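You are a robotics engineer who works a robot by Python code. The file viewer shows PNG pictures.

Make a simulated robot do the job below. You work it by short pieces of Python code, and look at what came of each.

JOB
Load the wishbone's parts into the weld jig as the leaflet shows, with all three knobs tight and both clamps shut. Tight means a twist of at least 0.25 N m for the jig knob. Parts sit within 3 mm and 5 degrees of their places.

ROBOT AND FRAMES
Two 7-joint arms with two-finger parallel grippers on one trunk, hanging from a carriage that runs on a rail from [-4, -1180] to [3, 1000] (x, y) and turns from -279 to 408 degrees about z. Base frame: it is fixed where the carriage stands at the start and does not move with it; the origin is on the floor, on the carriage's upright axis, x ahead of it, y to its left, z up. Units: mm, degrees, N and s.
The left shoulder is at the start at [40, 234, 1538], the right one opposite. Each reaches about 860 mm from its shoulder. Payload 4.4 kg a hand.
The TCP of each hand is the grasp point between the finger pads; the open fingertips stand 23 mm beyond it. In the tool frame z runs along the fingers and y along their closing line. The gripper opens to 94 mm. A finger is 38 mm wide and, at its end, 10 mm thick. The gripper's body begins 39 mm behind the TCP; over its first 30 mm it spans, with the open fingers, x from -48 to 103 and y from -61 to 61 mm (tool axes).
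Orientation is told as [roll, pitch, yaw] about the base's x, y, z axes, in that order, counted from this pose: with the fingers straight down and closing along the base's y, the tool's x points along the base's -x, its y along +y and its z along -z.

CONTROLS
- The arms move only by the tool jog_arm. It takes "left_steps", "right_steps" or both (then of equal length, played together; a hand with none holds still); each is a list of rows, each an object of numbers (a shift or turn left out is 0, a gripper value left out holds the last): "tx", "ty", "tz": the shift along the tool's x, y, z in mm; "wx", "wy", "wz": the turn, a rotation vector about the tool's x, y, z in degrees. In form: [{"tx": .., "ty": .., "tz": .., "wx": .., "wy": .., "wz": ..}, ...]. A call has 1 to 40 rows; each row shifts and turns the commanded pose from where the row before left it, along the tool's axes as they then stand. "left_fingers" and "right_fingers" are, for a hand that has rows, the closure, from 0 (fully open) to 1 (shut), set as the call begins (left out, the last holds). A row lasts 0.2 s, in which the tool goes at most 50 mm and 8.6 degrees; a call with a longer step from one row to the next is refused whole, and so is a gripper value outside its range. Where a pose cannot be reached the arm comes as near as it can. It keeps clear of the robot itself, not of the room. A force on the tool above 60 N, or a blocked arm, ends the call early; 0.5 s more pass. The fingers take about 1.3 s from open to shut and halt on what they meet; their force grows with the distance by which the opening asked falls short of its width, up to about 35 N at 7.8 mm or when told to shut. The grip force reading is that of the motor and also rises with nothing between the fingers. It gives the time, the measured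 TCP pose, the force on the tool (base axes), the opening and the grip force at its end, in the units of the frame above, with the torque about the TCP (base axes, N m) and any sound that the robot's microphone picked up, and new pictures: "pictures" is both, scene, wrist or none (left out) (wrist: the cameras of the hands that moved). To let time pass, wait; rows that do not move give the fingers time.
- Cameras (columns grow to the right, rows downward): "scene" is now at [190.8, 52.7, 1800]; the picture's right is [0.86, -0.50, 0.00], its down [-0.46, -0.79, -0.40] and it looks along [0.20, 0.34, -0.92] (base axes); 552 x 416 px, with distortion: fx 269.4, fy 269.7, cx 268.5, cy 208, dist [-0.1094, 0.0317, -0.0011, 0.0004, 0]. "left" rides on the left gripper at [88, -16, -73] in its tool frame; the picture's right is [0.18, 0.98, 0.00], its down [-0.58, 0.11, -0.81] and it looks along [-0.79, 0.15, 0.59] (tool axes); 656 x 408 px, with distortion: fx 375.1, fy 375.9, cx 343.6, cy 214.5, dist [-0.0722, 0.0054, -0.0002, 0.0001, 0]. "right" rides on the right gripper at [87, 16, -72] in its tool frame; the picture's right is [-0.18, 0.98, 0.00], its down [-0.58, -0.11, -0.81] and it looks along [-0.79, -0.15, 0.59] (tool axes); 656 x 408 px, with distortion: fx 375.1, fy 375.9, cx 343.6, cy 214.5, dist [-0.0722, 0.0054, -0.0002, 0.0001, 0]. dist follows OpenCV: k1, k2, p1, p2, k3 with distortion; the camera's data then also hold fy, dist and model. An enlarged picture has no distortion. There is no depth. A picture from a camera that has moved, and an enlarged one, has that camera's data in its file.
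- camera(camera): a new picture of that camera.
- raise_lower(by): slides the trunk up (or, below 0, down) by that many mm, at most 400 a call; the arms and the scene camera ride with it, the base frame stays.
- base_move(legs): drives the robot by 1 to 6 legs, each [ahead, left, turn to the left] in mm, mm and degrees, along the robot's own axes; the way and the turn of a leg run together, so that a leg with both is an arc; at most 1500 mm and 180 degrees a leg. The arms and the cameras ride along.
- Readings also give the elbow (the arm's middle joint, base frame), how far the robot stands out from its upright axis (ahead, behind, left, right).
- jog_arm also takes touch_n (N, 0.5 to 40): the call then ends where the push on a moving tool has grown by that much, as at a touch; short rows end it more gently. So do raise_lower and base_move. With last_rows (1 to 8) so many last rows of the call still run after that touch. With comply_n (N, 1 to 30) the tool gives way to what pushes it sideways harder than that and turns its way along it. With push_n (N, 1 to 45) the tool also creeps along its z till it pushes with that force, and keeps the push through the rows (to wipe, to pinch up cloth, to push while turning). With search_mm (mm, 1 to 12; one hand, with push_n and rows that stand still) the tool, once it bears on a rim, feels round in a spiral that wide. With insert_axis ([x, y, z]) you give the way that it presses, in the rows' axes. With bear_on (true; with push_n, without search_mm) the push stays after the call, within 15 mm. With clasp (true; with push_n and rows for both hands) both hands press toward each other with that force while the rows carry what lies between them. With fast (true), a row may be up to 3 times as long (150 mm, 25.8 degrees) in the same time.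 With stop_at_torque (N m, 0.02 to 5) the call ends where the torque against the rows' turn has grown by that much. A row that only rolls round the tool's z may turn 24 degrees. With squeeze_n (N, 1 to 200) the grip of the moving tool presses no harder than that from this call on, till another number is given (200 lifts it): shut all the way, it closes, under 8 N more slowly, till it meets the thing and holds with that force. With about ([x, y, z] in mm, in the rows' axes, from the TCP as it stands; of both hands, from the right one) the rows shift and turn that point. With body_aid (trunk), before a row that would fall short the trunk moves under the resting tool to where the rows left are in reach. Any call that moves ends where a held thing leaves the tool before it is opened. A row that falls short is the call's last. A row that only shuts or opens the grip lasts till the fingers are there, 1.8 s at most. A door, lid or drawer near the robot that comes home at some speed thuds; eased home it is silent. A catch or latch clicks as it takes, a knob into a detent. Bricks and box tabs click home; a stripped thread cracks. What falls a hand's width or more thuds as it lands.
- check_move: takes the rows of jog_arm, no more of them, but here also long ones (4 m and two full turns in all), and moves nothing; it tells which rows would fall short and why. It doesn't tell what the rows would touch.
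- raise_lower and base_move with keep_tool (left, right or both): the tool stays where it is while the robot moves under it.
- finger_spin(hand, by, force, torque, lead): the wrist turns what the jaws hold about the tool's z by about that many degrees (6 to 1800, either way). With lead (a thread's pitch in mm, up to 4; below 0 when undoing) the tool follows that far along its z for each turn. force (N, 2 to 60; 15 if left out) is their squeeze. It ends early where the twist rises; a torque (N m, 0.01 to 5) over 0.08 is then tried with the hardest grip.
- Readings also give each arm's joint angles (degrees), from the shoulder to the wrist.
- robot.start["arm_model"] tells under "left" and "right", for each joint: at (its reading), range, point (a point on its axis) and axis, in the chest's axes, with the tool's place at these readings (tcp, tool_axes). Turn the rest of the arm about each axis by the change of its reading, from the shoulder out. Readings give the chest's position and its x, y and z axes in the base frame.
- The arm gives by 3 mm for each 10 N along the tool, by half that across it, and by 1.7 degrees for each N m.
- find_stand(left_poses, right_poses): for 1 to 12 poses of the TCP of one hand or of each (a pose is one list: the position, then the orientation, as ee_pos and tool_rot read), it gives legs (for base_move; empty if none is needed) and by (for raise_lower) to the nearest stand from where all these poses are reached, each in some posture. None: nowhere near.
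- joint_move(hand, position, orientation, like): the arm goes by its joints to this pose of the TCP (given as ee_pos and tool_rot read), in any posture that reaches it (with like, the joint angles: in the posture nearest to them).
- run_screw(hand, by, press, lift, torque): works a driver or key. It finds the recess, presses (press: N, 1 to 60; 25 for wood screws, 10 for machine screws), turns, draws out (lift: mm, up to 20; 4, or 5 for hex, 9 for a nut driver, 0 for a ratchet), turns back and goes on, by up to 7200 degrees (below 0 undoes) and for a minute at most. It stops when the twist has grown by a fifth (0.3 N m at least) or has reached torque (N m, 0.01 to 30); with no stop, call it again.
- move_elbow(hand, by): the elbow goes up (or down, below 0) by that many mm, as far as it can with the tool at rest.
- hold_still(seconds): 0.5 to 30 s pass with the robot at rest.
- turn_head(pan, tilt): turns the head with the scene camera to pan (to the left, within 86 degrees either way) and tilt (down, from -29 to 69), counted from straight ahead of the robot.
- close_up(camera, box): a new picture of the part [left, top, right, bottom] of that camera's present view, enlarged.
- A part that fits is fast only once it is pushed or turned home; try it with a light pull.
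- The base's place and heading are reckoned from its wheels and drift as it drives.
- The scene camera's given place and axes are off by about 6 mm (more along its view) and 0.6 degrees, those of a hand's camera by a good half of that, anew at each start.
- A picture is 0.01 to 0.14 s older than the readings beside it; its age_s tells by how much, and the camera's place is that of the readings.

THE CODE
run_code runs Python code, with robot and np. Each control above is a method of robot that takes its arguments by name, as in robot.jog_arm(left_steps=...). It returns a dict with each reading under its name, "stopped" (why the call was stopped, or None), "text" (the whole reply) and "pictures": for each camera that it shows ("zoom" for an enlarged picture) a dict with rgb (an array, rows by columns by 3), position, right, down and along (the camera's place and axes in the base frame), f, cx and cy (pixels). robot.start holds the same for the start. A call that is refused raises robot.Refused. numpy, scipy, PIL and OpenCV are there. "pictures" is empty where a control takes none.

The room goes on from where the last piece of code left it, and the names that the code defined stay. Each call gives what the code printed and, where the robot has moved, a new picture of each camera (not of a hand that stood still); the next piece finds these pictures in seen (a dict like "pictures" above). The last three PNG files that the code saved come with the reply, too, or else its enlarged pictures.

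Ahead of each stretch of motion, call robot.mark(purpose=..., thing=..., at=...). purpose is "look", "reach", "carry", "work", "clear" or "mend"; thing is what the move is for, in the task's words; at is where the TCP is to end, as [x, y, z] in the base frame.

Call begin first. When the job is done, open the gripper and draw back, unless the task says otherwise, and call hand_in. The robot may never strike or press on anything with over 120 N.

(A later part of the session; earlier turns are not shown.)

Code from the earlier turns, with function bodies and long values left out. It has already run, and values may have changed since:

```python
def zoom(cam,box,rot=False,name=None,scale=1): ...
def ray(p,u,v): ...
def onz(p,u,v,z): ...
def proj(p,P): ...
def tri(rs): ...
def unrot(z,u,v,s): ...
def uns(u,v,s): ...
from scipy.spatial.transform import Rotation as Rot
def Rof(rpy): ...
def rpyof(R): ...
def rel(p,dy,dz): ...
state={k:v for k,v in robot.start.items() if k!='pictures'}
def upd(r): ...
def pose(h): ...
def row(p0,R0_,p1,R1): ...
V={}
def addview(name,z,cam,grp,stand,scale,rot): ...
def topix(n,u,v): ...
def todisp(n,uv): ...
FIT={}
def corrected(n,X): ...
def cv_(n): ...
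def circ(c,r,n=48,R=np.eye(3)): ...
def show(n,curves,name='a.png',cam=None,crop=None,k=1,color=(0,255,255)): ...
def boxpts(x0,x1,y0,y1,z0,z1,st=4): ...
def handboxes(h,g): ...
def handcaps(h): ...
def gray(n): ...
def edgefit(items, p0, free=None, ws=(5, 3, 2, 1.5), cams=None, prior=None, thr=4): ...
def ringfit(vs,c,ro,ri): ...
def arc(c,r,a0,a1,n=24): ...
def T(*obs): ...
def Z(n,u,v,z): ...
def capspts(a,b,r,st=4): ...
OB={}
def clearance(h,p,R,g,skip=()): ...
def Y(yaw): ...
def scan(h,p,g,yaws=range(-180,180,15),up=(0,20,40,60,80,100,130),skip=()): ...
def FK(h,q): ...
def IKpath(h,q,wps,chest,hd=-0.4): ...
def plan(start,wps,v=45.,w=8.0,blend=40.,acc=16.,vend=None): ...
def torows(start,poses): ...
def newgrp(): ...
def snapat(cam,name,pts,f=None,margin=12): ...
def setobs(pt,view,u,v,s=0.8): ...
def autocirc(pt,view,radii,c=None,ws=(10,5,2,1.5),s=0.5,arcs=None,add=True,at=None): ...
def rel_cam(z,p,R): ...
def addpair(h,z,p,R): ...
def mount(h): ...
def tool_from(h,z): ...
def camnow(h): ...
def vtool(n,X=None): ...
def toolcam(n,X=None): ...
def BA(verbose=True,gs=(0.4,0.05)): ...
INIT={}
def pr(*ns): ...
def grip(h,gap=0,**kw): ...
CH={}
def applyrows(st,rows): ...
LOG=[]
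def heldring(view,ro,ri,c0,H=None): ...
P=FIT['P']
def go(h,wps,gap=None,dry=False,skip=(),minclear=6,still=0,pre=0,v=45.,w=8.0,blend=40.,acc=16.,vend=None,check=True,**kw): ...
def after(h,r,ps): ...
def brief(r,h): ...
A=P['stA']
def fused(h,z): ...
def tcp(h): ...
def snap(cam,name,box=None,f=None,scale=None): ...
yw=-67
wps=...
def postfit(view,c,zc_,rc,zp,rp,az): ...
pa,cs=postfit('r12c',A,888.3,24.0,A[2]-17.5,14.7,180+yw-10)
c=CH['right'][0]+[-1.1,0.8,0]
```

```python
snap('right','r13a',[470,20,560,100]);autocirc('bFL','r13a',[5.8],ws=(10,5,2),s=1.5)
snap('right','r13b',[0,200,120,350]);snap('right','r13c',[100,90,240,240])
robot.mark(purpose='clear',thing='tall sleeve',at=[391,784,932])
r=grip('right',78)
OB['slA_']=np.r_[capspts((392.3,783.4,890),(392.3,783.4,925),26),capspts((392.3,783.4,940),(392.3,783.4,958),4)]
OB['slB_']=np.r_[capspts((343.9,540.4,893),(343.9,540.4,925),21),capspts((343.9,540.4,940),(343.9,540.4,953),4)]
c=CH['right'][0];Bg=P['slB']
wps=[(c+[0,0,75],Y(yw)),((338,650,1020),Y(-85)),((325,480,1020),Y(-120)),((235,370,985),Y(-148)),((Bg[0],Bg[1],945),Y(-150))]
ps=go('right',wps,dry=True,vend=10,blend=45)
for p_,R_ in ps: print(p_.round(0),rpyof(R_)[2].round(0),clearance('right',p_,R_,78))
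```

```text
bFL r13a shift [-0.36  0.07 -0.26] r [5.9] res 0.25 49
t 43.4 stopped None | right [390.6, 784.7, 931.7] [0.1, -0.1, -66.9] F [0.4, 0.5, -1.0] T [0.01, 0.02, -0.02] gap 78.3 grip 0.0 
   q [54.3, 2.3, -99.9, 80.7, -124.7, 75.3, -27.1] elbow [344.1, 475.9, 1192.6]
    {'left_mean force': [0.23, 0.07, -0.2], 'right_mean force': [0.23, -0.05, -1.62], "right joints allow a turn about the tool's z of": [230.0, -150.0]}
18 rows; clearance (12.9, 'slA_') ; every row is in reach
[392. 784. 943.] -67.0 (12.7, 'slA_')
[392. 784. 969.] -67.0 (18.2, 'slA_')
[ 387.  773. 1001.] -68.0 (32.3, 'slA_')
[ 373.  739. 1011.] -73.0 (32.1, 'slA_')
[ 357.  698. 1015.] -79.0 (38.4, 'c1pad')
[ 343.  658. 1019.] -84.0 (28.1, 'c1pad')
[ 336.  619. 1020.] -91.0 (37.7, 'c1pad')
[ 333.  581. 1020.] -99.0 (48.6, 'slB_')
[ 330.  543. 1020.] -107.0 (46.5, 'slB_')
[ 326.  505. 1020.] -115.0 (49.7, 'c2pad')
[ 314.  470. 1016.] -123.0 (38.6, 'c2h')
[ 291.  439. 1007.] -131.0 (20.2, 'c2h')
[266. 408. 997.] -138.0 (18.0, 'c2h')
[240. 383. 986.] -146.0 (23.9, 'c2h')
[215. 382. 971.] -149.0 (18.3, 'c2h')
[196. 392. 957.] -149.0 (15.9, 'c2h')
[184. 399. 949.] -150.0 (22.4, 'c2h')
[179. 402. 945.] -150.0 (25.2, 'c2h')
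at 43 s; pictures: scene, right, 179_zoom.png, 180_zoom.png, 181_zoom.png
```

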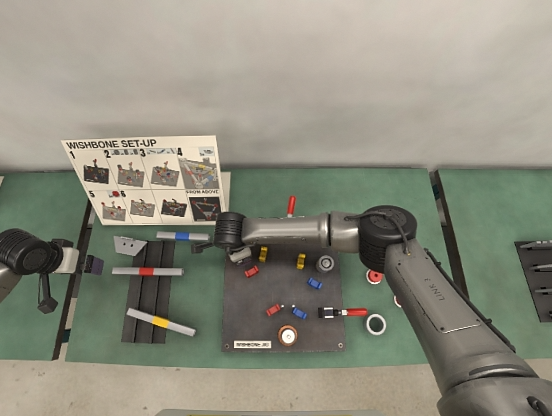

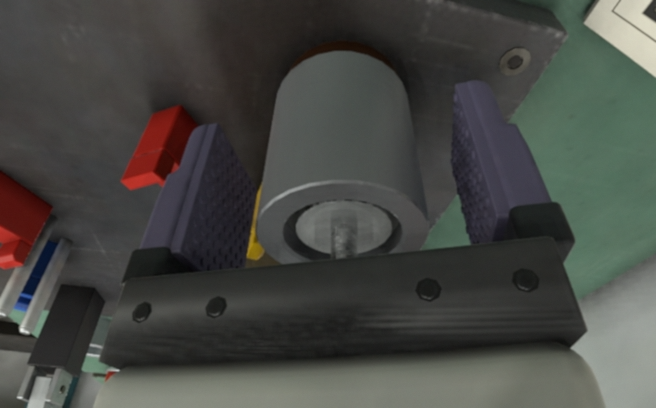

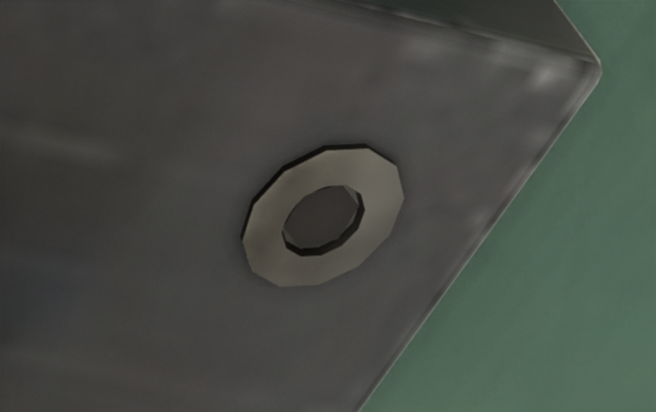

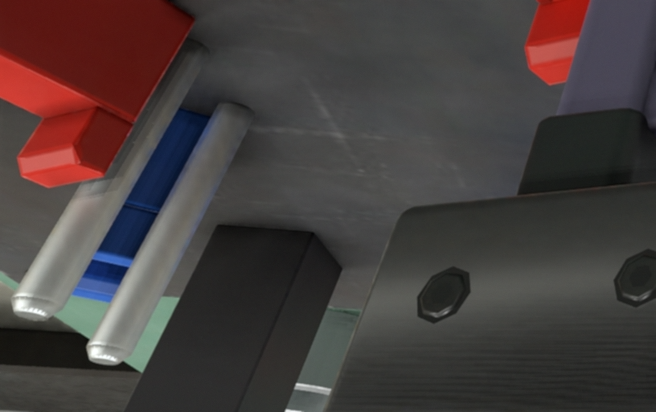

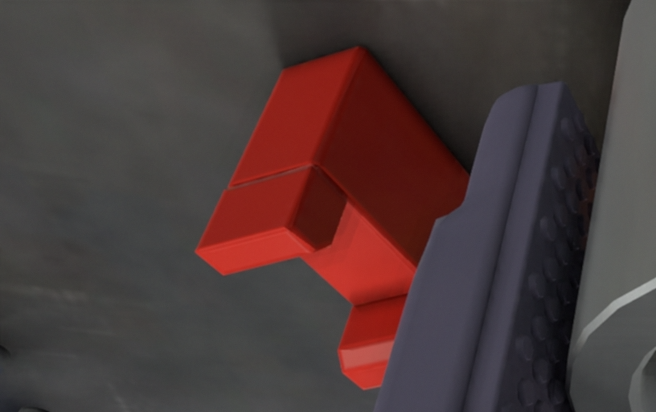

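```python
setobs('pinR','r13b',2*(655-106)+.5,2*(411-360)+.5,3);setobs('pinL','r13b',2*(655-34)+.5,2*(411-316)+.5,3)
wps=[(c+[0,0,80],Y(yw)),((334,650,1030),Y(-85)),((325,470,1035),Y(-120)),((205,378,1010),Y(-150)),((Bg[0],Bg[1],970),Y(-150)),((Bg[0],Bg[1],940),Y(-150))]
ps=go('right',wps,dry=True,vend=10,blend=45,check=False)
print([clearance('right',p_,R_,78)[0] for p_,R_ in ps])
robot.mark(purpose='reach',thing='wide sleeve',at=[179,402,886])
r=go('right',wps,vend=10,blend=45,minclear=12)
snapat('right','r14',np.r_[circ(Bg,29),circ(Bg-[0,0,32],29)]);p=autocirc('slB','r14',[27.8,20.4],ws=(8,4,2),s=1.5)
show('r14',[circ(Bg,27.7),circ(Bg,20.4),circ(Bg-[0,0,31],27.7)],'a.png',k=.5)
```

```text
19 rows; clearance (7.5, 'c2h') ; unchecked
[12.7, 17.8, 34.4, 35.1, 48.4, 28.8, 39.7, 56.6, 51.9, 50.9, 45.7, 23.7, 8.8, 7.6, 24.5, 29.5, 25.1, 25.2, 25.2]
19 rows; clearance (7.5, 'c2h') ; every row is in reach
Traceback (most recent call last):
  File "code44", line 6, in <module>
    r=go('right',wps,vend=10,blend=45,minclear=12)
  File "code34", line 8, in go
    assert cl[0]>=minclear and (not check or 'every row is in reach' in ck),'not run'
           ^^^^^^^^^^^^^^^^^^^^^^^^^^^^^^^^^^^^^^^^^^^^^^^^^^^^^^^^^^^^^^^^
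AssertionError: not run
at 43 s; pictures: scene
```

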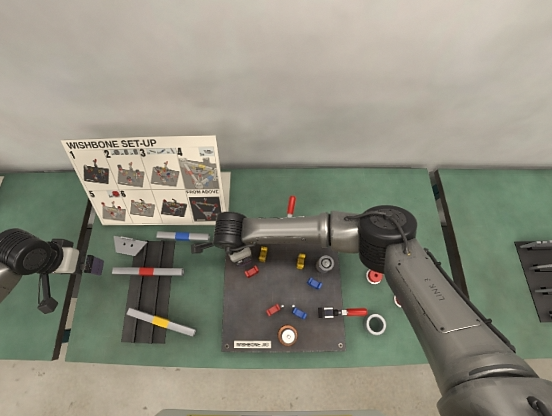

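```python
from scipy.optimize import minimize
def clear_fast(h,ps,g,skip=(),held=None):
    O=np.concatenate([O for n,O in OB.items() if n not in skip and n not in('wall',)]);Ps=np.array([p for p,_ in ps]);Rs=np.array([R for _,R in ps])
    O=O[(O[:,0]<Ps[:,0].max()+170)&(O[:,1]<Ps[:,1].max()+170)&(O[:,1]>Ps[:,1].min()-170)]
    Q=np.einsum('nkj,nji->nki',O[None,:,:3]-Ps[:,None],Rs);best=np.full(len(ps),1e9)
    for b in handboxes(h,g)+(held or []):
        lo=np.array(b[0::2]);hi=np.array(b[1::2]);best=np.minimum(best,(np.linalg.norm(np.maximum(np.maximum(lo-Q,Q-hi),0),axis=2)-O[:,3]).min(1))
    for a,b,r in handcaps(h):
        a=np.array(a,float);ab=np.array(b,float)-a;t=np.clip((Q-a)@ab/max(ab@ab,1e-9),0,1);best=np.minimum(best,(np.linalg.norm(Q-a-t[...,None]*ab,axis=2)-r-O[:,3]).min(1))
    return best
def optpath(h,wps,free,g,want=30,held=None,skip=(),blend=45,zmin=None,it=250):
    x0=np.concatenate([wps[i][0] for i in free]).astype(float)
    def mk(x):
        w=list(wps)
        for k,i in enumerate(free): w[i]=(x[3*k:3*k+3],wps[i][1])
        return w
    def cost(x):
        w=mk(x);ps=plan(CH[h],w,v=18,w=3.2,acc=18,blend=blend);cl=clear_fast(h,ps,g,skip,held)
        L=np.linalg.norm(np.diff(np.array([p for p,_ in ps]),axis=0),axis=1).sum()
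        return L+0.15*(np.maximum(want-cl,0)**2).sum()+0.002*((x-x0)**2).sum()
    rng=np.random.default_rng(0);x=x0.copy();f=cost(x);s=10
    for i in range(it):
        y=x+rng.normal(size=len(x))*s*(rng.random(len(x))<.5);fy=cost(y)
        if fy<f: x,f=y,fy
        if i%60==59: s*=.7
    w=mk(x);ps=plan(CH[h],w,v=18,w=3.2,acc=18,blend=blend);print([np.round(p,0).tolist() for p,_ in w]);print(clear_fast(h,ps,g,skip,held).round(0));return w
wps=[(c+[0,0,80],Y(yw)),((330,650,1025),Y(-85)),((325,440,1020),Y(-125)),((215,355,990),Y(-150)),((Bg[0],Bg[1],965),Y(-150)),((Bg[0],Bg[1],940),Y(-150))]
wps=optpath('right',wps,[1,2,3],78,want=32)
```

```text
[[392.0, 784.0, 1012.0], [331.0, 647.0, 1015.0], [312.0, 430.0, 1014.0], [215.0, 356.0, 1002.0], [179.0, 402.0, 965.0], [179.0, 402.0, 940.0]]
[13. 15. 24. 32. 34. 32. 31. 36. 48. 39. 32. 31. 37. 42. 46. 51. 41. 37. 38. 40. 43. 42. 40. 38. 37. 36. 35. 33. 31. 30. 31. 36. 38. 37. 34. 27. 25. 25. 25.]
at 43 s; pictures: none, as the robot has not moved
```

```python
robot.mark(purpose='reach',thing='wide sleeve',at=[179,402,886])
r=go('right',wps,vend=10,blend=45,minclear=12)
snapat('right','r14',np.r_[circ(Bg,29),circ(Bg-[0,0,32],29)]);p=autocirc('slB','r14',[27.8,20.4],ws=(8,4,2),s=1.5)
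show('r14',[circ(Bg,27.7),circ(Bg,20.4),circ(Bg-[0,0,31],27.7)],'a.png',k=.5)
```

```text
19 rows; clearance (12.9, 'slA_') ; every row is in reach
t 47.6 stopped None | right [176.5, 400.5, 940.2] [-0.1, 0.0, -149.9] F [0.0, 0.4, 0.9] T [-0.01, 0.02, -0.04] gap 78.3 grip 0.1 
   q [28.5, 68.2, -96.0, 131.0, -154.3, 64.0, 50.1] elbow [116.7, 124.4, 1266.0]
    {"right joints allow a turn about the tool's z of": [130.0, -250.0]}
   tcp [176.34 400.08 940.22] [  -0.13    0.   -149.89] minus cmd [-2.22 -1.97  0.22] [0.11 0.07 0.11]
slB r14 shift [-1.47  0.84  0.81] r [27.84 19.91] res 0.29 90
at 48 s; pictures: scene, right, a.png
```

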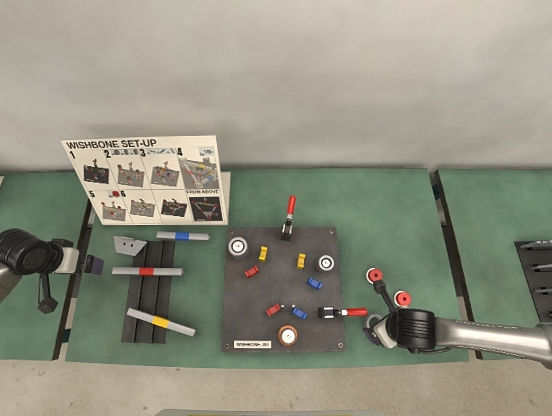

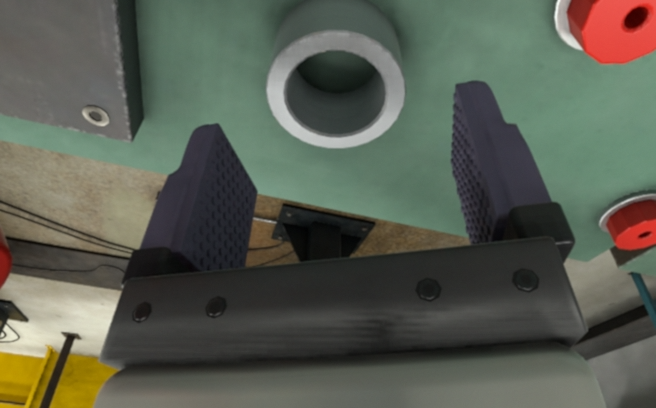

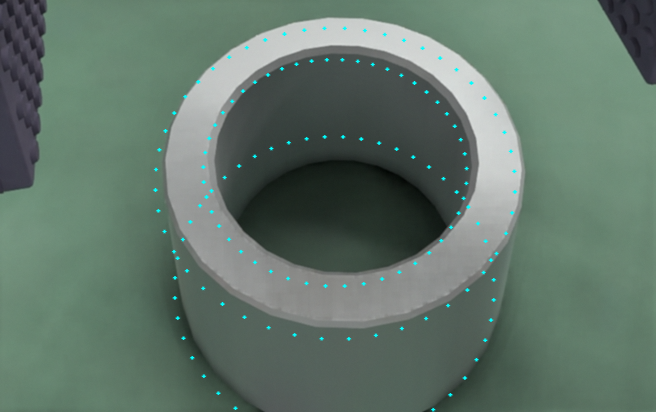

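```python
CH['right']=(CH['right'][0]+0.7*LOG[-1][2],Rot.from_rotvec(0.4*LOG[-1][3],degrees=True).as_matrix()@CH['right'][1])
def after(h,r,ps):
    t=tcp(h);gain=0
    if ps is None or (r['stopped'] and 'measured one' in r['stopped']): CH[h]=t
    elif r['stopped']:
        best=None
        for (a,A),(b,Bq) in zip(ps[:-1],ps[1:]):
            for s in np.linspace(0,1,101):
                q=a+s*(b-a);Q=A@Rot.from_rotvec(s*Rot.from_matrix(A.T@Bq).as_rotvec()).as_matrix();d=np.linalg.norm(q-t[0])**2+(np.degrees(Rot.from_matrix(Q.T@t[1]).magnitude())*.5)**2
                if best is None or d<best[0]: best=(d,q,Q)
        CH[h]=best[1:]
    else:
        CH[h]=ps[-1];L=np.linalg.norm(ps[-1][0]-ps[0][0]);gain=0.65 if L>100 else 0.3 if L>30 else 0
    e=t[0]-CH[h][0];er=Rot.from_matrix(t[1]@CH[h][1].T).as_rotvec(degrees=True);LOG.append((h,t[0],e,er))
    if gain:
        sag=np.array([0,0,0.3*r[h+'_contact_force'][2]]) if abs(r[h+'_contact_force'][2])>1.8 else 0
        CH[h]=(CH[h][0]+gain*(e-sag),Rot.from_rotvec(.6*gain*er,degrees=True).as_matrix()@CH[h][1])
    print('   tcp',t[0].round(2),rpyof(t[1]).round(2),'minus cmd',e.round(2),er.round(2))
snapat('right','r14b',[P['bNR']],margin=40);autocirc('bNR','r14b',[5.8],ws=(10,5,2),s=1.5)
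snap('right','r14c',[560,0,656,80]);autocirc('k2','r14c',[4.3],ws=(12,6,3),s=2.5)
snap('right','r14d',[580,180,656,260]);autocirc('k3','r14d',[4.3],ws=(8,4,2),s=2)
BA(gs=(0.5,0.07));P=FIT['P'];pr('slB','stC','stA','stB','pinL','pinR')
t=vtool('r14');print(t[0].round(2),FIT['grp'][V['r14']['grp']].round(2),CH['right'][0].round(2))
```

```text
bNR r14b shift [-0.99  0.07  1.02] r [5.01] res 0.54 27
k2 r14c shift [ 0.14 -0.05  0.03] r [4.39] res 1.0 24
k3 r14d shift [-1.35  0.29  0.69] r [3.94] res 0.38 37
cost 51.5 629 {'scene': array([ 1.6 ,  2.4 , -1.19,  0.09, -0.43,  0.07]), 'left': array([-0.44, -0.52,  2.86,  0.01, -0.08, -0.  ]), 'right': array([ 1.38,  0.93, -8.41,  0.16, -0.07,  0.42])} [-0.66 -1.53  0.03] [ 26.3  21.6  39.3 -48.2  18.3  23.2   0.9]
big [] tool 0.9
slB [178.7 403.2 891.5] [0.4 0.5 1. ]
stC [157.6 649.  949.7] [0.4 0.4 1.7]
stA [392.1 783.9 962.3] [0.4 0.5 1. ]
stB [343.4 541.1 958.3] [0.3 0.5 0.9]
pinL [232.5 663.1 943.4] [0.5 0.6 1. ]
pinR [232.3 634.8 942.9] [0.3 0.4 1. ]
[176.61 400.21 939.34] [ 0.24  0.12 -0.83 -0.01 -0.03 -0.02] [177.   400.67 940.15]
at 48 s; pictures: 194_zoom.png, 195_zoom.png, 196_zoom.png
```

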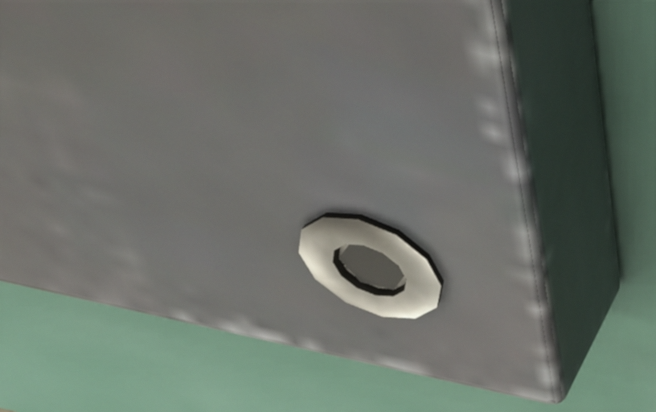

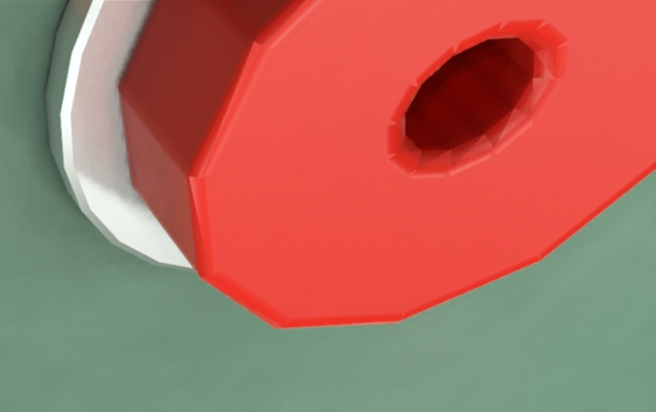

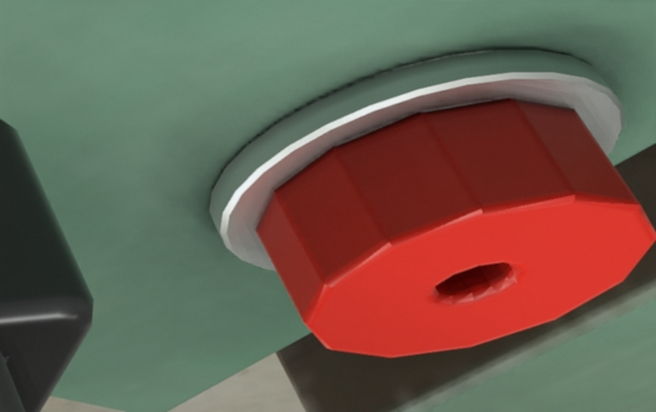

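```python
def raw(u,v): return 2*(655-u)+.5,2*(411-v)+.5
setobs('bNR','r14b',*raw(371,266),2);setobs('k2','r14c',*raw(477,100),3);setobs('k3','r14d',*raw(476,284),3);setobs('k1','r2b',872,389,2.5)
BA(gs=(0.5,0.07));P=FIT['P'];pr('slB','stC','stA','stB')
t=vtool('r14');Bg=P['slB'];print(t[0].round(2),(t[1].T@(Bg-t[0])).round(2))
tg=CH['right'][0]+(Bg-t[0]);tg[2]=886
r=go('right',[(tg,Y(-150))],v=25,acc=12,vend=8,check=False)
r=grip('right')
snap('right','r15',[170,30,520,290]);q,cs,C=heldring('r15',28,20.4,[0,0,-5],31);show('r15',cs,'a.png',cam=C,k=.5)
```

```text
cost 42.2 629 {'scene': array([ 0.72,  2.45, -1.58,  0.09, -0.39,  0.05]), 'left': array([-0.46, -0.55,  2.5 , -0.02, -0.06,  0.  ]), 'right': array([ 1.4 ,  0.83, -8.83,  0.08, -0.08,  0.42])} [-0.5  -1.36  0.04] [ 26.4  21.7  39.5 -48.4  18.4  23.2   1. ]
big [] tool 0.9
slB [178.6 403.3 891.6] [0.4 0.5 1. ]
stC [157.5 649.4 949.9] [0.4 0.5 1.7]
stA [391.9 784.2 962.8] [0.4 0.5 1. ]
stB [343.3 541.4 958.6] [0.3 0.5 0.9]
[176.76 400.22 939.15] [ 3.13 -1.61 47.6 ]
5 rows; clearance (17.9, 'c2h') ; unchecked
t 48.9 stopped None | right [180.6, 405.1, 883.5] [-0.1, 0.0, -149.9] F [-0.6, -0.5, 0.2] T [0.02, -0.02, -0.03] gap 78.3 grip 0.1 
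   q [27.0, 62.6, -97.5, 121.2, -156.3, 59.3, 50.7] elbow [125.6, 142.5, 1239.5]
    {"right joints allow a turn about the tool's z of": [180.0, -250.0]}
   tcp [180.8  404.36 884.22] [  -0.05    0.03 -149.9 ] minus cmd [ 1.92  0.61 -1.78] [0.06 0.   0.1 ]
t 50.3 stopped None | right [180.6, 404.9, 883.6] [-0.1, 0.0, -149.9] F [0.6, -0.6, 0.0] T [0.07, 0.0, -0.01] gap 54.9 grip 34.9 
   q [26.9, 62.6, -97.5, 121.3, -156.3, 59.2, 50.7] elbow [128.2, 142.7, 1238.2]
    {'left_mean force': [0.14, -0.09, 0.06], 'right_mean force': [-0.2, 0.37, 0.03], "right joints allow a turn about the tool's z of": [180.0, -250.0]}
held [-2.3   0.26 -6.44  0.07 -0.67 -0.29 -0.47] 0.28632041944860576 102
at 50 s; pictures: scene, right, a.png
```

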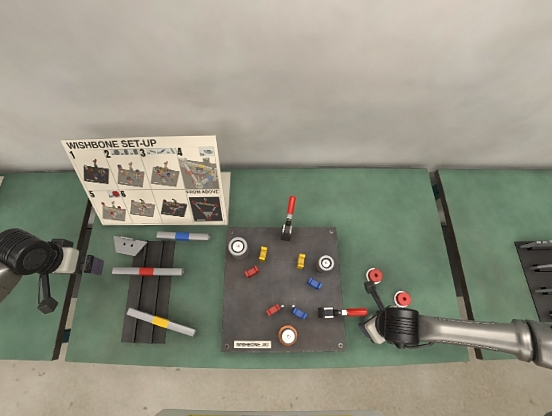

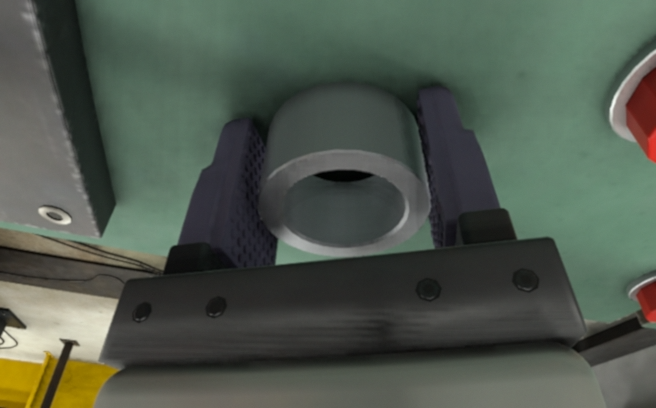

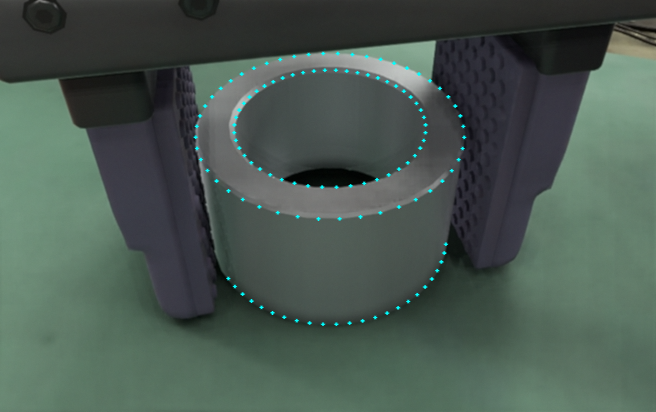

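```python
c=CH['right'][0];Cc=P['stC'];yC=-175
hov=Cc+Y(yC)@np.array([2.8,0,0]);hov[2]=983
OB['postC']=np.r_[capspts((157.5,649.4,890),(157.5,649.4,912),20),capspts((157.5,649.4,930),(157.5,649.4,946),4)]
wps=[(c+[-2,-3,110],Y(-150)),((150,470,1040),Y(-158)),((140,580,1040),Y(-170)),((hov[0],hov[1],1015),Y(yC)),(hov,Y(yC))]
wps=optpath('right',wps,[1,2],56,want=30,held=[(-30,26,-28,28,-7,25)],skip=('postC',))
ps=go('right',wps,dry=True,v=36,acc=10,vend=8,blend=45)
for o in IKpath('right',state['right_joint angles'],wps,np.array([3.,698,1418])): print(o)
```

```text
[[177.0, 401.0, 995.0], [134.0, 474.0, 1021.0], [137.0, 587.0, 1028.0], [160.0, 650.0, 1015.0], [160.0, 650.0, 983.0]]
[24. 24. 25. 25. 27. 30. 28. 28. 29. 30. 30. 31. 30. 29. 30. 31. 34. 32. 29. 29. 36. 43. 45. 45.]
16 rows; clearance (21.2, 'c2h') ; right hand would fall short: row 7, 8, 9, 10 (row 7: joint 4 at its end (1 is at the shoulder); short by 34.0 mm and 3.0 degrees; another posture of the arm reaches the last pose; with body_aid the robot looks for a place from which the rows are in reach)
(array([  32.,   73.,  -95.,  140., -151.,   69.,   50.]), array([ 111.,  114., 1299.]))
(array([  27.,   61.,  -96.,  149., -158.,   87.,   69.]), array([ 131.,  151., 1230.]))
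(array([  24.,   36.,  -91.,  145., -156.,  107.,   88.]), array([ 169.,  268., 1123.]))
(array([  24.,   25.,  -88.,  135., -154.,  109.,   92.]), array([ 184.,  334., 1095.]))
(array([  23.,   26.,  -89.,  131., -156.,  104.,   90.]), array([ 176.,  327., 1095.]))
at 50 s; pictures: scene
```

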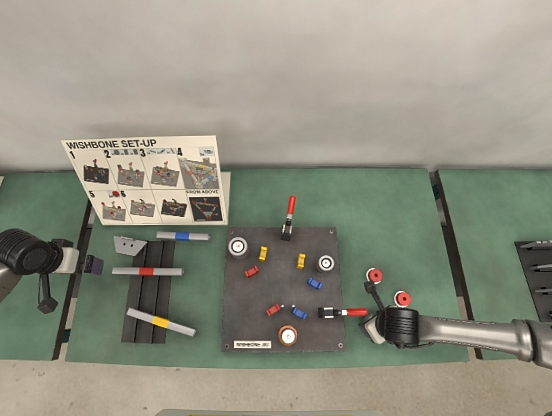

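```python
def armclear(h,q,chest,hd=-0.4):
    p,R,J=FK(h,q);Cz=Rot.from_euler('z',hd,degrees=True).as_matrix();S,E,W=[Cz@J[i][1]+chest for i in(1,3,5)];out=[]
    for n,O in OB.items():
        if n=='wall': continue
        for a,b,r in((S,E,65),(E,W,48)):
            ab=b-a;t=np.clip((O[:,:3]-a)@ab/(ab@ab),0,1);out.append((round(float((np.linalg.norm(O[:,:3]-a-t[:,None]*ab,axis=1)-r-O[:,3]).min())),n))
    return min(out)
seat=hov.copy();seat[2]=929
for dz in(110,160):
  for nm,mid in(('west',[((134,474,1021),Y(-158)),((137,587,1028),Y(-170))]),('east',[((300,420,1020),Y(-150)),((305,620,1020),Y(-160))])):
    ch=np.array([3.,698,1418+dz]);w=[((177,401,884+dz),Y(-150))]+mid+[((hov[0],hov[1],1015),Y(yC)),(hov,Y(yC)),(seat,Y(yC))]
    ps=plan((np.array([180,404,884.+dz]),Y(-150)),w,v=30);o=IKpath('right',state['right_joint angles'],ps,ch)
    print(dz,nm,'max j4',max(q[3] for q,_ in o),'min arm clearance',min(armclear('right',q,ch) for q,_ in o),o[-1])
```

```text
110 west max j4 129.0 min arm clearance (34, 'c2pad') (array([  16.,   24.,  -91.,  102., -164.,   78.,   82.]), array([ 135.,  338., 1187.]))
110 east max j4 121.0 min arm clearance (31, 'c2pad') (array([  20.,   24.,  -96.,  102., -162.,   77.,   86.]), array([ 157.,  339., 1193.]))
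160 west max j4 121.0 min arm clearance (46, 'c2pad') (array([  14.,   21.,  -91.,   91., -165.,   70.,   80.]), array([ 127.,  355., 1229.]))
160 east max j4 120.0 min arm clearance (43, 'c2pad') (array([  17.,   21.,  -95.,   91., -164.,   70.,   83.]), array([ 144.,  355., 1233.]))
at 50 s; pictures: none, as the robot has not moved
```

```python
robot.mark(purpose='carry',thing='wide sleeve',at=[160,650,929])
r=upd(robot.raise_lower(by=120));brief(r,'right');print(r['chest position'])
for h in CH: CH[h]=(CH[h][0]+[0,0,120],CH[h][1])
print(tcp('right')[0].round(1),CH['right'][0].round(1))
wps=[((134,474,1024),Y(-158)),((137,587,1028),Y(-170)),((hov[0],hov[1],1020),Y(yC)),(hov,Y(yC))]
ps=go('right',wps,dry=True,v=36,acc=10,vend=8,blend=45)
```

```text
t 52.4 stopped None | right [180.8, 404.5, 1004.2] [-0.2, 0.0, -149.9] F [0.8, 0.7, -2.6] T [0.02, -0.05, -0.01] gap 54.9 grip 35.0 
   q [27.1, 62.5, -97.9, 121.0, -156.4, 59.0, 50.8] elbow [124.8, 143.0, 1358.7]
[2.6, 697.7, 1538.4]
[ 181.   403.9 1004.3] [ 179.5  403.9 1005.5]
13 rows; clearance (26.8, 'postC') ; every row is in reach
at 52 s; pictures: scene, right, left
```

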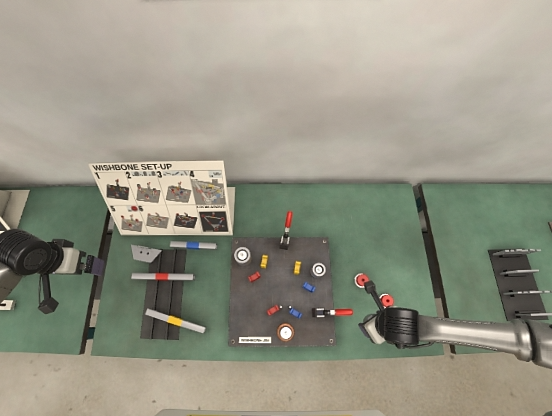

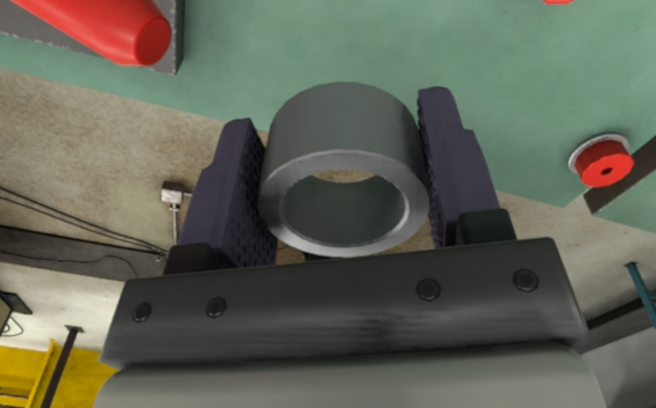

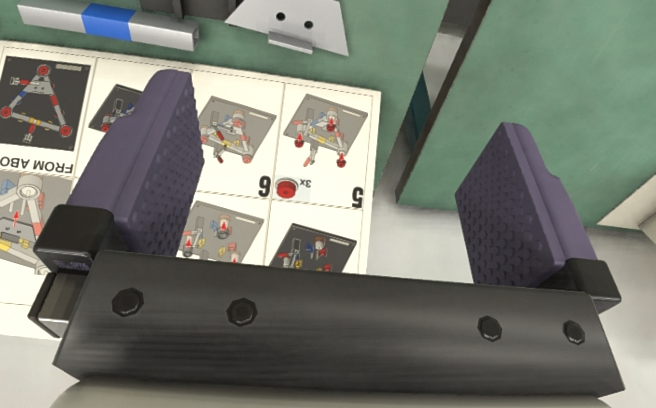

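```python
snap('right','r16',[0,0,200,100])
r=go('right',wps,v=36,acc=10,vend=8,blend=45,check=False)
print('arm clearance',armclear('right',state['right_joint angles'],np.array(state['chest position'])))
snap('right','r17c',[250,0,440,130]);snap('right','r17',None)
cs=[circ([Cc[0],Cc[1],904],26.3),circ([Cc[0],Cc[1],904],19.8),circ(Cc-[0,0,17.5],16.8)]
show('r17c',cs,'a.png',k=.6)
```

```text
13 rows; clearance (26.8, 'postC') ; unchecked
t 55.4 stopped None | right [161.2, 649.2, 981.6] [0.1, 0.1, -175.2] F [0.3, -0.4, -3.3] T [-0.01, -0.02, -0.01] gap 54.9 grip 34.9 
   q [16.9, 25.6, -90.1, 110.5, -163.3, 85.3, 83.4] elbow [139.2, 326.7, 1202.0]
    {"right joints allow a turn about the tool's z of": [90.0, -310.0]}
   tcp [161.61 648.67 981.48] [   0.15    0.13 -175.19] minus cmd [ 1.33 -0.95 -1.52] [-0.14 -0.14 -0.19]
arm clearance (69, 'c2pad')
at 55 s; pictures: scene, right, a.png
```

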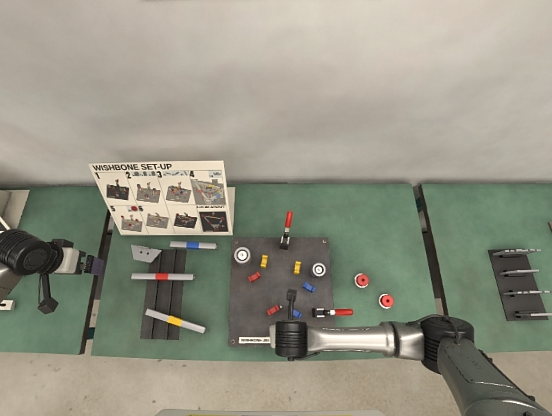

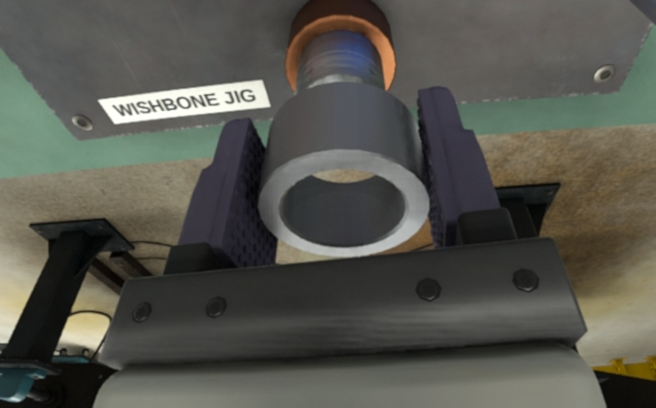

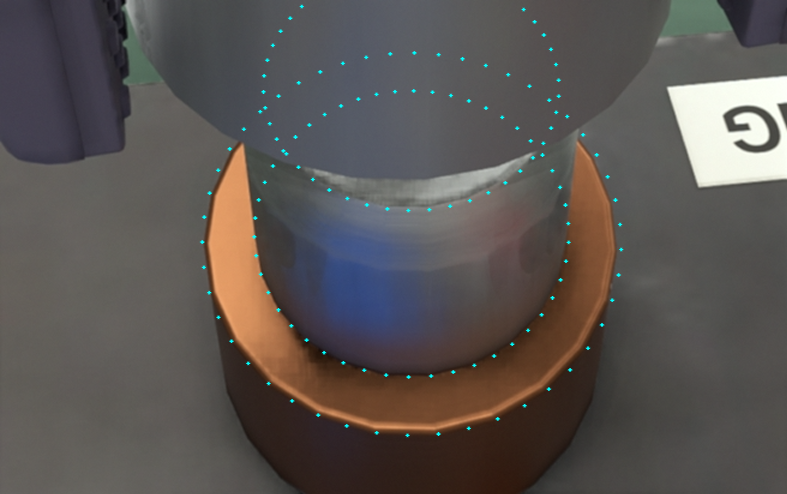

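```python
snapat('right','r17a',[P['bNL']],margin=40);snapat('right','r17b',[P['bNR']],margin=40)
autocirc('bNL','r17a',[5.85],ws=(10,5,2),s=1.5);autocirc('bNR','r17b',[5.85],ws=(10,5,2),s=1.5)
print(CH['right'][0])
r=go('right',[((160.0,649.5,966),Y(yC)),((160.0,649.5,925.5),Y(yC))],v=10,acc=10,touch_n=10,check=False,skip=('postC',))
print('arm clearance',armclear('right',state['right_joint angles'],np.array(state['chest position'])))
snap('right','r18',[250,130,440,270]);show('r18',[circ(Cc,3),circ(Cc-[0,0,17.5],16.8)],'a.png',k=.5)
```

```text
bNL r17a shift [ 0.07 -0.11 -0.15] r [5.88] res 0.27 49
bNR r17b shift [ 0.21  0.1  -0.22] r [5.87] res 0.23 43
[161.14155066 649.00618435 982.65408528]
7 rows; clearance (35.2, 'c2post') ; unchecked
t 58.5 stopped stopped in row 7 (right hand): the force on the tool changed by as much as was asked; the commanded pose now l | right [160.1, 649.2, 929.5] [0.1, 0.2, -175.1] F [-0.2, 0.6, -3.2] T [0.02, -0.06, -0.01] gap 54.8 grip 34.8 
   q [16.7, 23.4, -92.5, 100.0, -164.0, 76.7, 83.3] elbow [140.5, 339.9, 1197.3]
    {"right joints allow a turn about the tool's z of": [90.0, -300.0]}
   tcp [160.39 649.08 930.01] [   0.15    0.18 -175.14] minus cmd [ 0.39 -0.42  0.  ] [-0.13 -0.19 -0.14]
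arm clearance (37, 'c2pad')
at 58 s; pictures: scene, right, a.png
```

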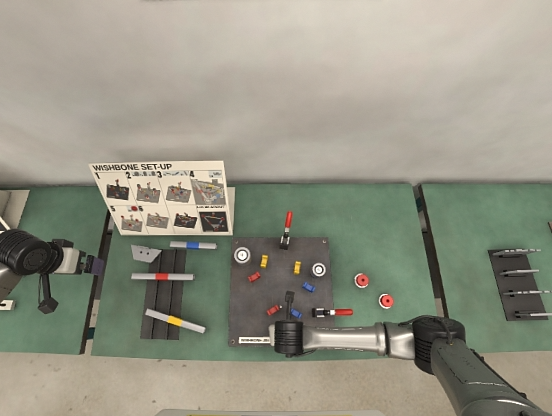

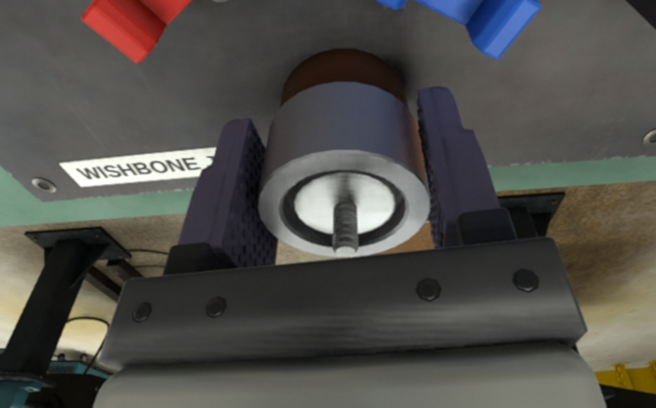

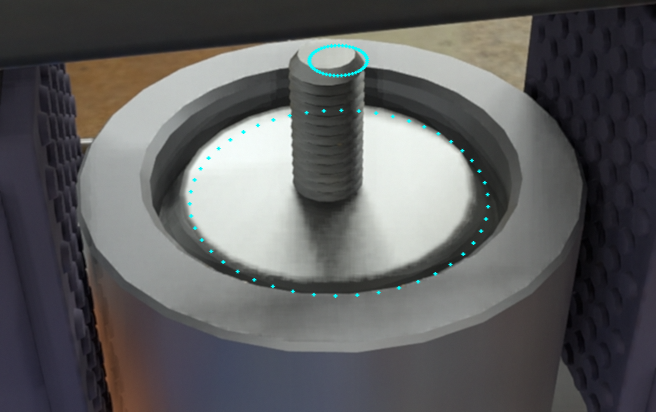

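```python
setobs('stC','r18',326/.5,53/.5,3)
snap('right','r18a',[0,150,100,220]);autocirc('bNL','r18a',[5.85],ws=(12,6,3),s=2)
snap('right','r18b',[360,0,560,80]);snap('right','r18c',[60,0,240,80])
BA(gs=(0.6,0.08));P=FIT['P'];pr('stA','stB','stC','pinL','pinR','arm1','arm2','h1','h2','bFL')
C=toolcam('r2')
for u,v in((205,338),(1060,255)):
    o,d=ray(C,*topix('r2',u,v));print('body corner',(o+d*(-39-o[2])/d[2]).round(1))
show('s2d',[],'a.png');show('s2b',[],'b.png');show('r16',[],'c.png',k=.6)
```

```text
bNL r18a shift [-0.74 -0.33  0.29] r [5.88] res 0.27 46
cost 41.0 649 {'scene': array([ 1.27,  2.68, -1.4 ,  0.09, -0.42,  0.06]), 'left': array([-0.42, -0.49,  2.54,  0.01, -0.08,  0.  ]), 'right': array([ 1.13,  0.75, -8.63,  0.09, -0.06,  0.44])} [-0.68 -1.34  0.03] [ 26.4  21.6  39.4 -48.4  18.4  23.2   1. ]
big [] tool 0.8
stA [391.8 784.  962.8] [0.4 0.4 1. ]
stB [343.1 541.3 958.6] [0.3 0.4 0.9]
stC [157.4 649.2 950.1] [0.4 0.4 1. ]
pinL [232.2 663.2 943.7] [0.5 0.6 1. ]
pinR [232.1 635.  943.2] [0.3 0.4 1. ]
arm1 [ 448.1  643.9 1032. ] [0.6 0.6 1.3]
arm2 [ 214.1  532.3 1053.8] [0.5 0.5 1.2]
h1 [519.9 629.7 996.6] [0.8 0.7 1.8]
h2 [ 213.9  462.8 1001.1] [0.5 0.6 1.3]
bFL [452.4 813.2 880.4] [0.4 0.4 0.9]
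body corner [ 24.2  47.9 -39. ]
body corner [ 24.8 -48.2 -39. ]
at 58 s; pictures: a.png, b.png, c.png
```

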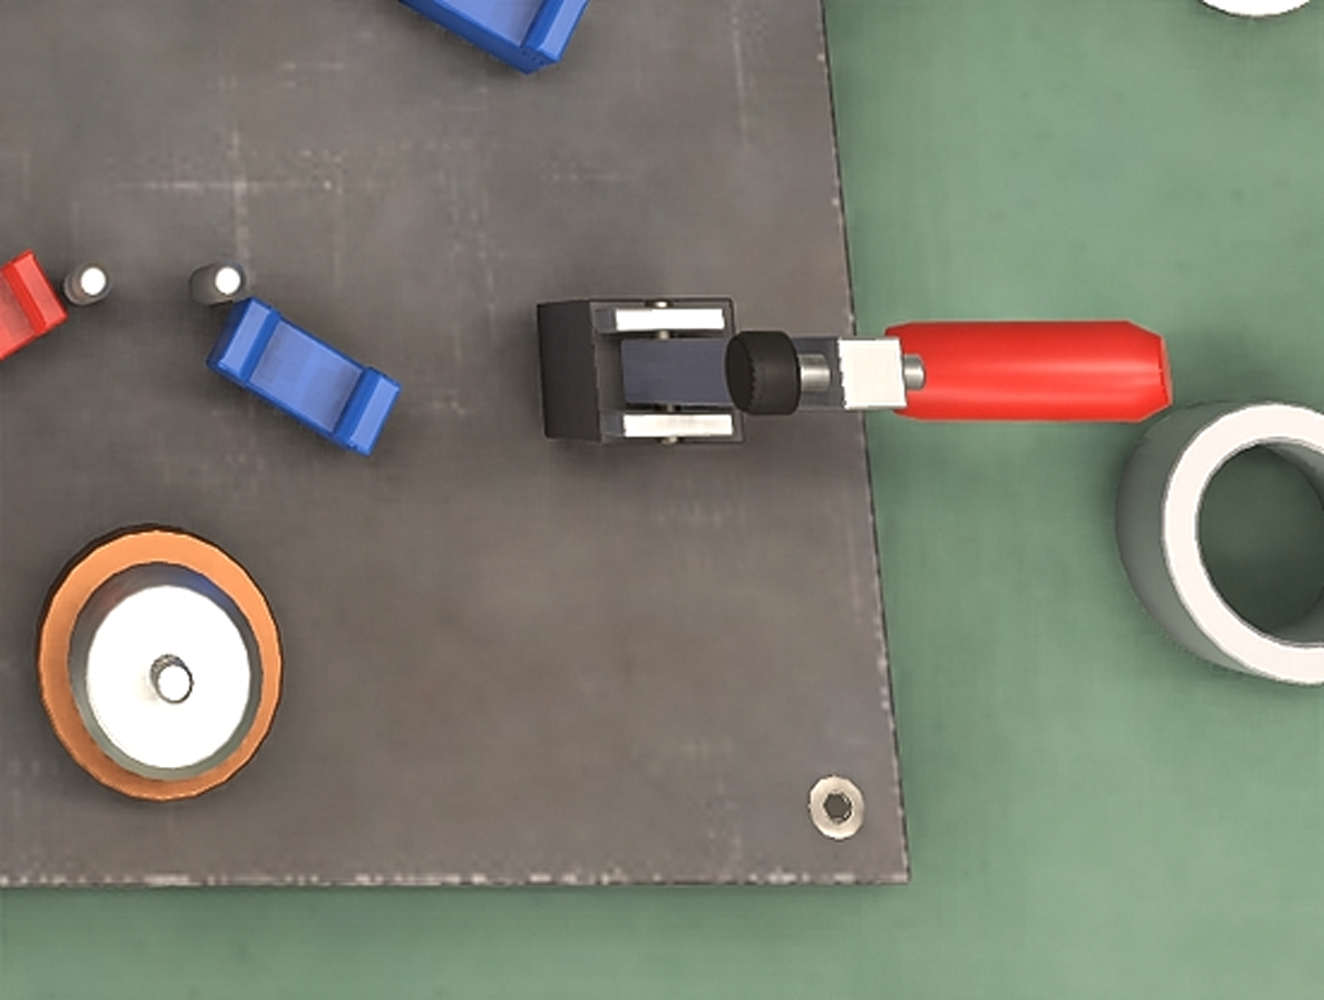

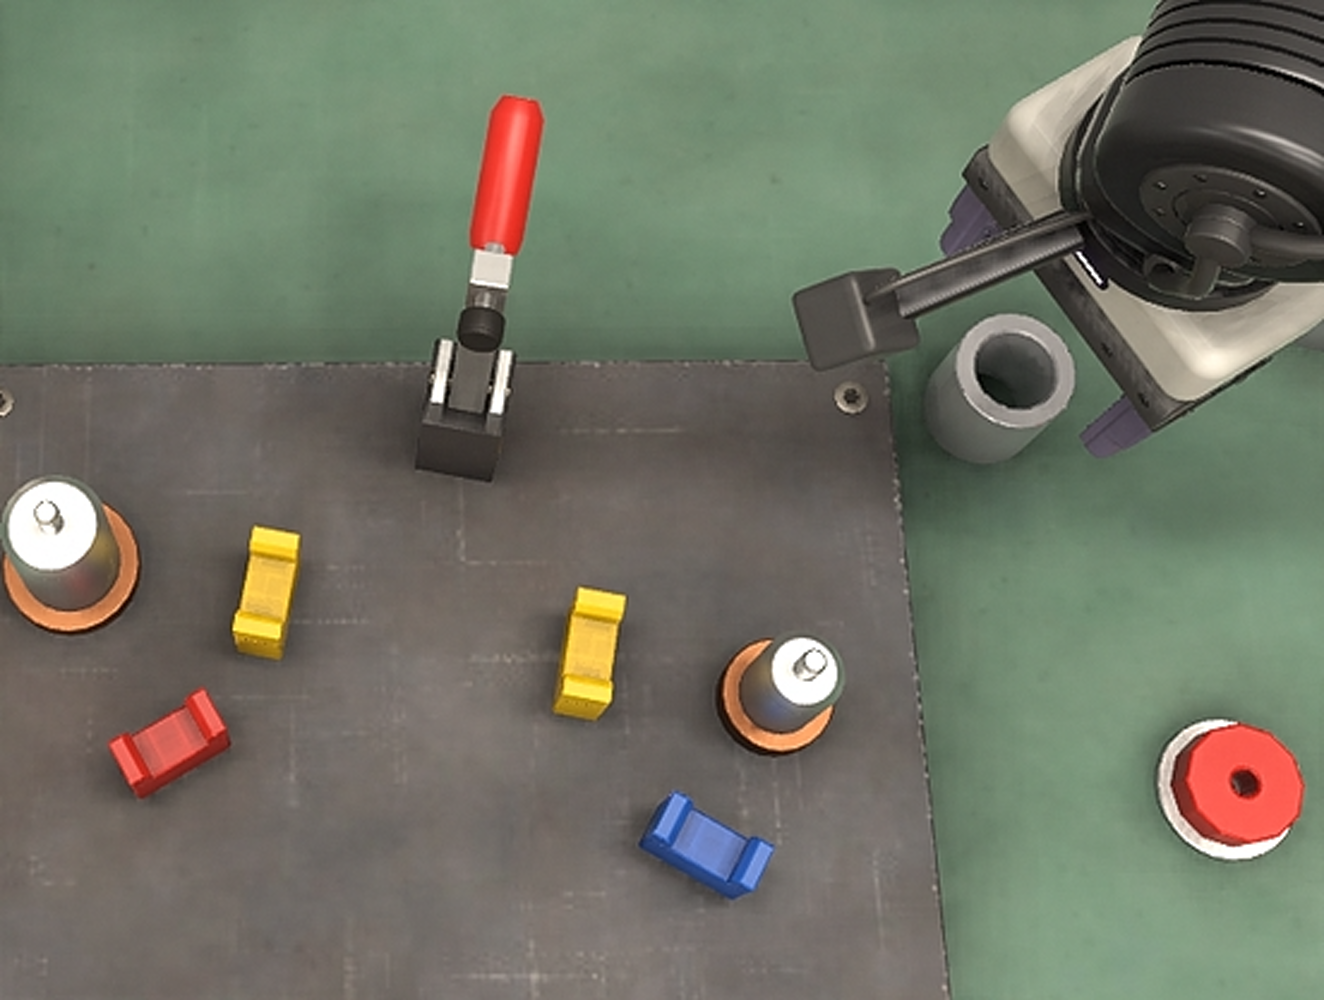

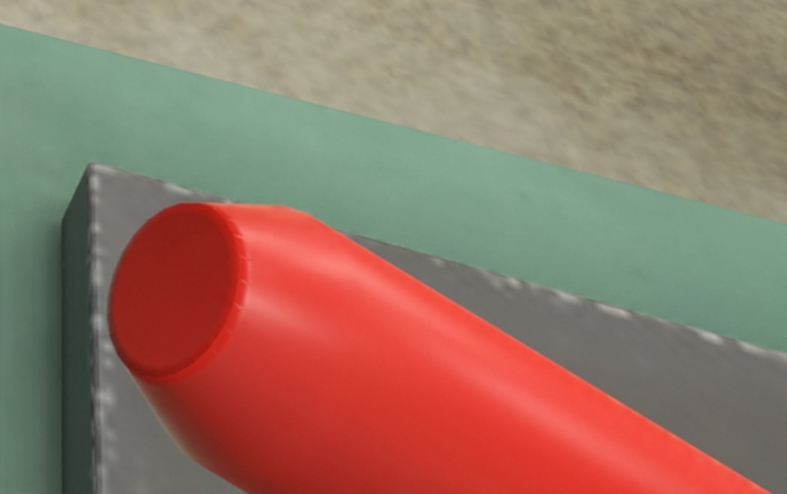

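```python
def handboxes(h,g):
    B=[(-26,26,-49.5,49.5,-95,-39),(-48,-26,-25,25,-95,-55)]
    for q in(1,-1):
        for (xw,t,z0,z1) in((19,10.5,-5,23),(20,13,-28,-5),(22,14,-39,-28)):
            a,b=sorted((q*g/2,q*(g/2+t)));B.append((-xw,xw,a,b,z0,z1))
    return B
def frame(o,az): return np.array(o,float),Rot.from_euler('z',az,degrees=True).as_matrix()
def put(F,pts,r=0): return np.c_[F[0]+np.asarray(pts)@F[1].T,np.full(len(pts),r)]
def pitch(pts,a): return np.asarray(pts)@Rot.from_euler('y',-a,degrees=True).as_matrix().T   # raise +x by a
A,B,Cc=P['stA'],P['stB'],P['stC']
def clamp(F,L,aarm=99,ah=27):
    # local x: toward the work
    return dict(post=np.r_[put(F,boxpts(-14,14,-14,14,-77,-14)),put(F,boxpts(-11,11,-12,12,-14,7))],
      arm=put(F,pitch(boxpts(0,L,-6,6,-6,6),aarm)),pad=put(F,pitch(np.r_[boxpts(L-15,L-1,-6,6,-21,-12,3),boxpts(L-10,L-6,-2,2,-12,10,3)],aarm)),
      h=np.r_[put(F,pitch(boxpts(0,46,-4,4,-5,5),180-ah)),put(F,pitch(capspts((50,0,0),(89,0,0),0)[:,:3],180-ah),9.5)])
K1=frame((435.3,646.3,955.5),168.8);K2=frame((213.9,547.0,957.5),90)
for k in list(OB):
    if k[:2] in('c1','c2'): del OB[k]
for nm,F,L in(('c1',K1,77.5),('c2',K2,97.5)):
    for k,v in clamp(F,L).items(): OB[nm+k]=v
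def azim(d): return np.degrees(np.arctan2(d[1],d[0]))
RS=dict(A=26,B=21,C=28);PS=dict(A=A,B=B,C=Cc);TUBE={}
for nm,a,b,L in(('yel','A','B',199),('red','A','C',214.5),('blu','B','C',164.5)):
    d=(PS[b]-PS[a])[:2];D=np.linalg.norm(d);u=d/D;m=PS[a][:2]+u*(RS[a]+(D-RS[a]-RS[b])/2)
    TUBE[nm]=dict(c=np.r_[m,919],az=azim(u),L=L,gap=D-RS[a]-RS[b]);print(nm,TUBE[nm])
CR=dict(yel=(-55.5,54.5),red=(-49,70),blu=(-46,46))
for nm,t in TUBE.items():
    F=frame(t['c'],t['az'])
    OB['cr'+nm]=np.concatenate([put(F,np.r_[boxpts(s-8,s+8,-18,18,-39,-10),boxpts(s-8,s+8,11,18,-10,0),boxpts(s-8,s+8,-18,-11,-10,0)]) for s in CR[nm]])
OB['pins']=np.r_[capspts((232.2,663.1,880),(232.2,663.1,940),4),capspts((232.1,635.1,880),(232.1,635.1,940),4)]
def cyl(c,r,z0,z1): return np.concatenate([np.c_[circ([c[0],c[1],z],r,36),np.zeros(36)] for z in np.linspace(z0,z1,8)])
del OB['postC']
OB['slA_']=np.r_[cyl(A,26,889,949),capspts((*A[:2],945),(*A[:2],959),4)];OB['slB_']=np.r_[cyl(B,21,894,944),capspts((*B[:2],940),(*B[:2],955),4)];OB['slC_']=np.r_[cyl(Cc,28,904,936),capspts((*Cc[:2],930),(*Cc[:2],946.5),4)]
cs=[O[:,:3] for n,O in OB.items() if n[0]=='c' or n=='pins']
show('z003',cs,'a.png',crop=(400,130,1120,820),k=1.6);show('s2b',cs,'b.png',crop=(50,50,900,950),k=1.2);show('r12',cs,'c.png',crop=(800,0,1312,816),k=1.2)
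```

```text
yel {'c': array([366.94519159, 660.20986968, 919.        ]), 'az': np.float64(-101.3388436121897), 'L': 199, 'gap': np.float64(200.4780267757685)}
red {'c': array([275.44391986, 717.0672408 , 919.        ]), 'az': np.float64(-150.08890401779465), 'L': 214.5, 'gap': np.float64(216.39227584300505)}
blu {'c': array([253.27559667, 593.48755338, 919.        ]), 'az': np.float64(149.8636746020036), 'L': 164.5, 'gap': np.float64(165.74566313889153)}
at 58 s; pictures: a.png, b.png, c.png
```

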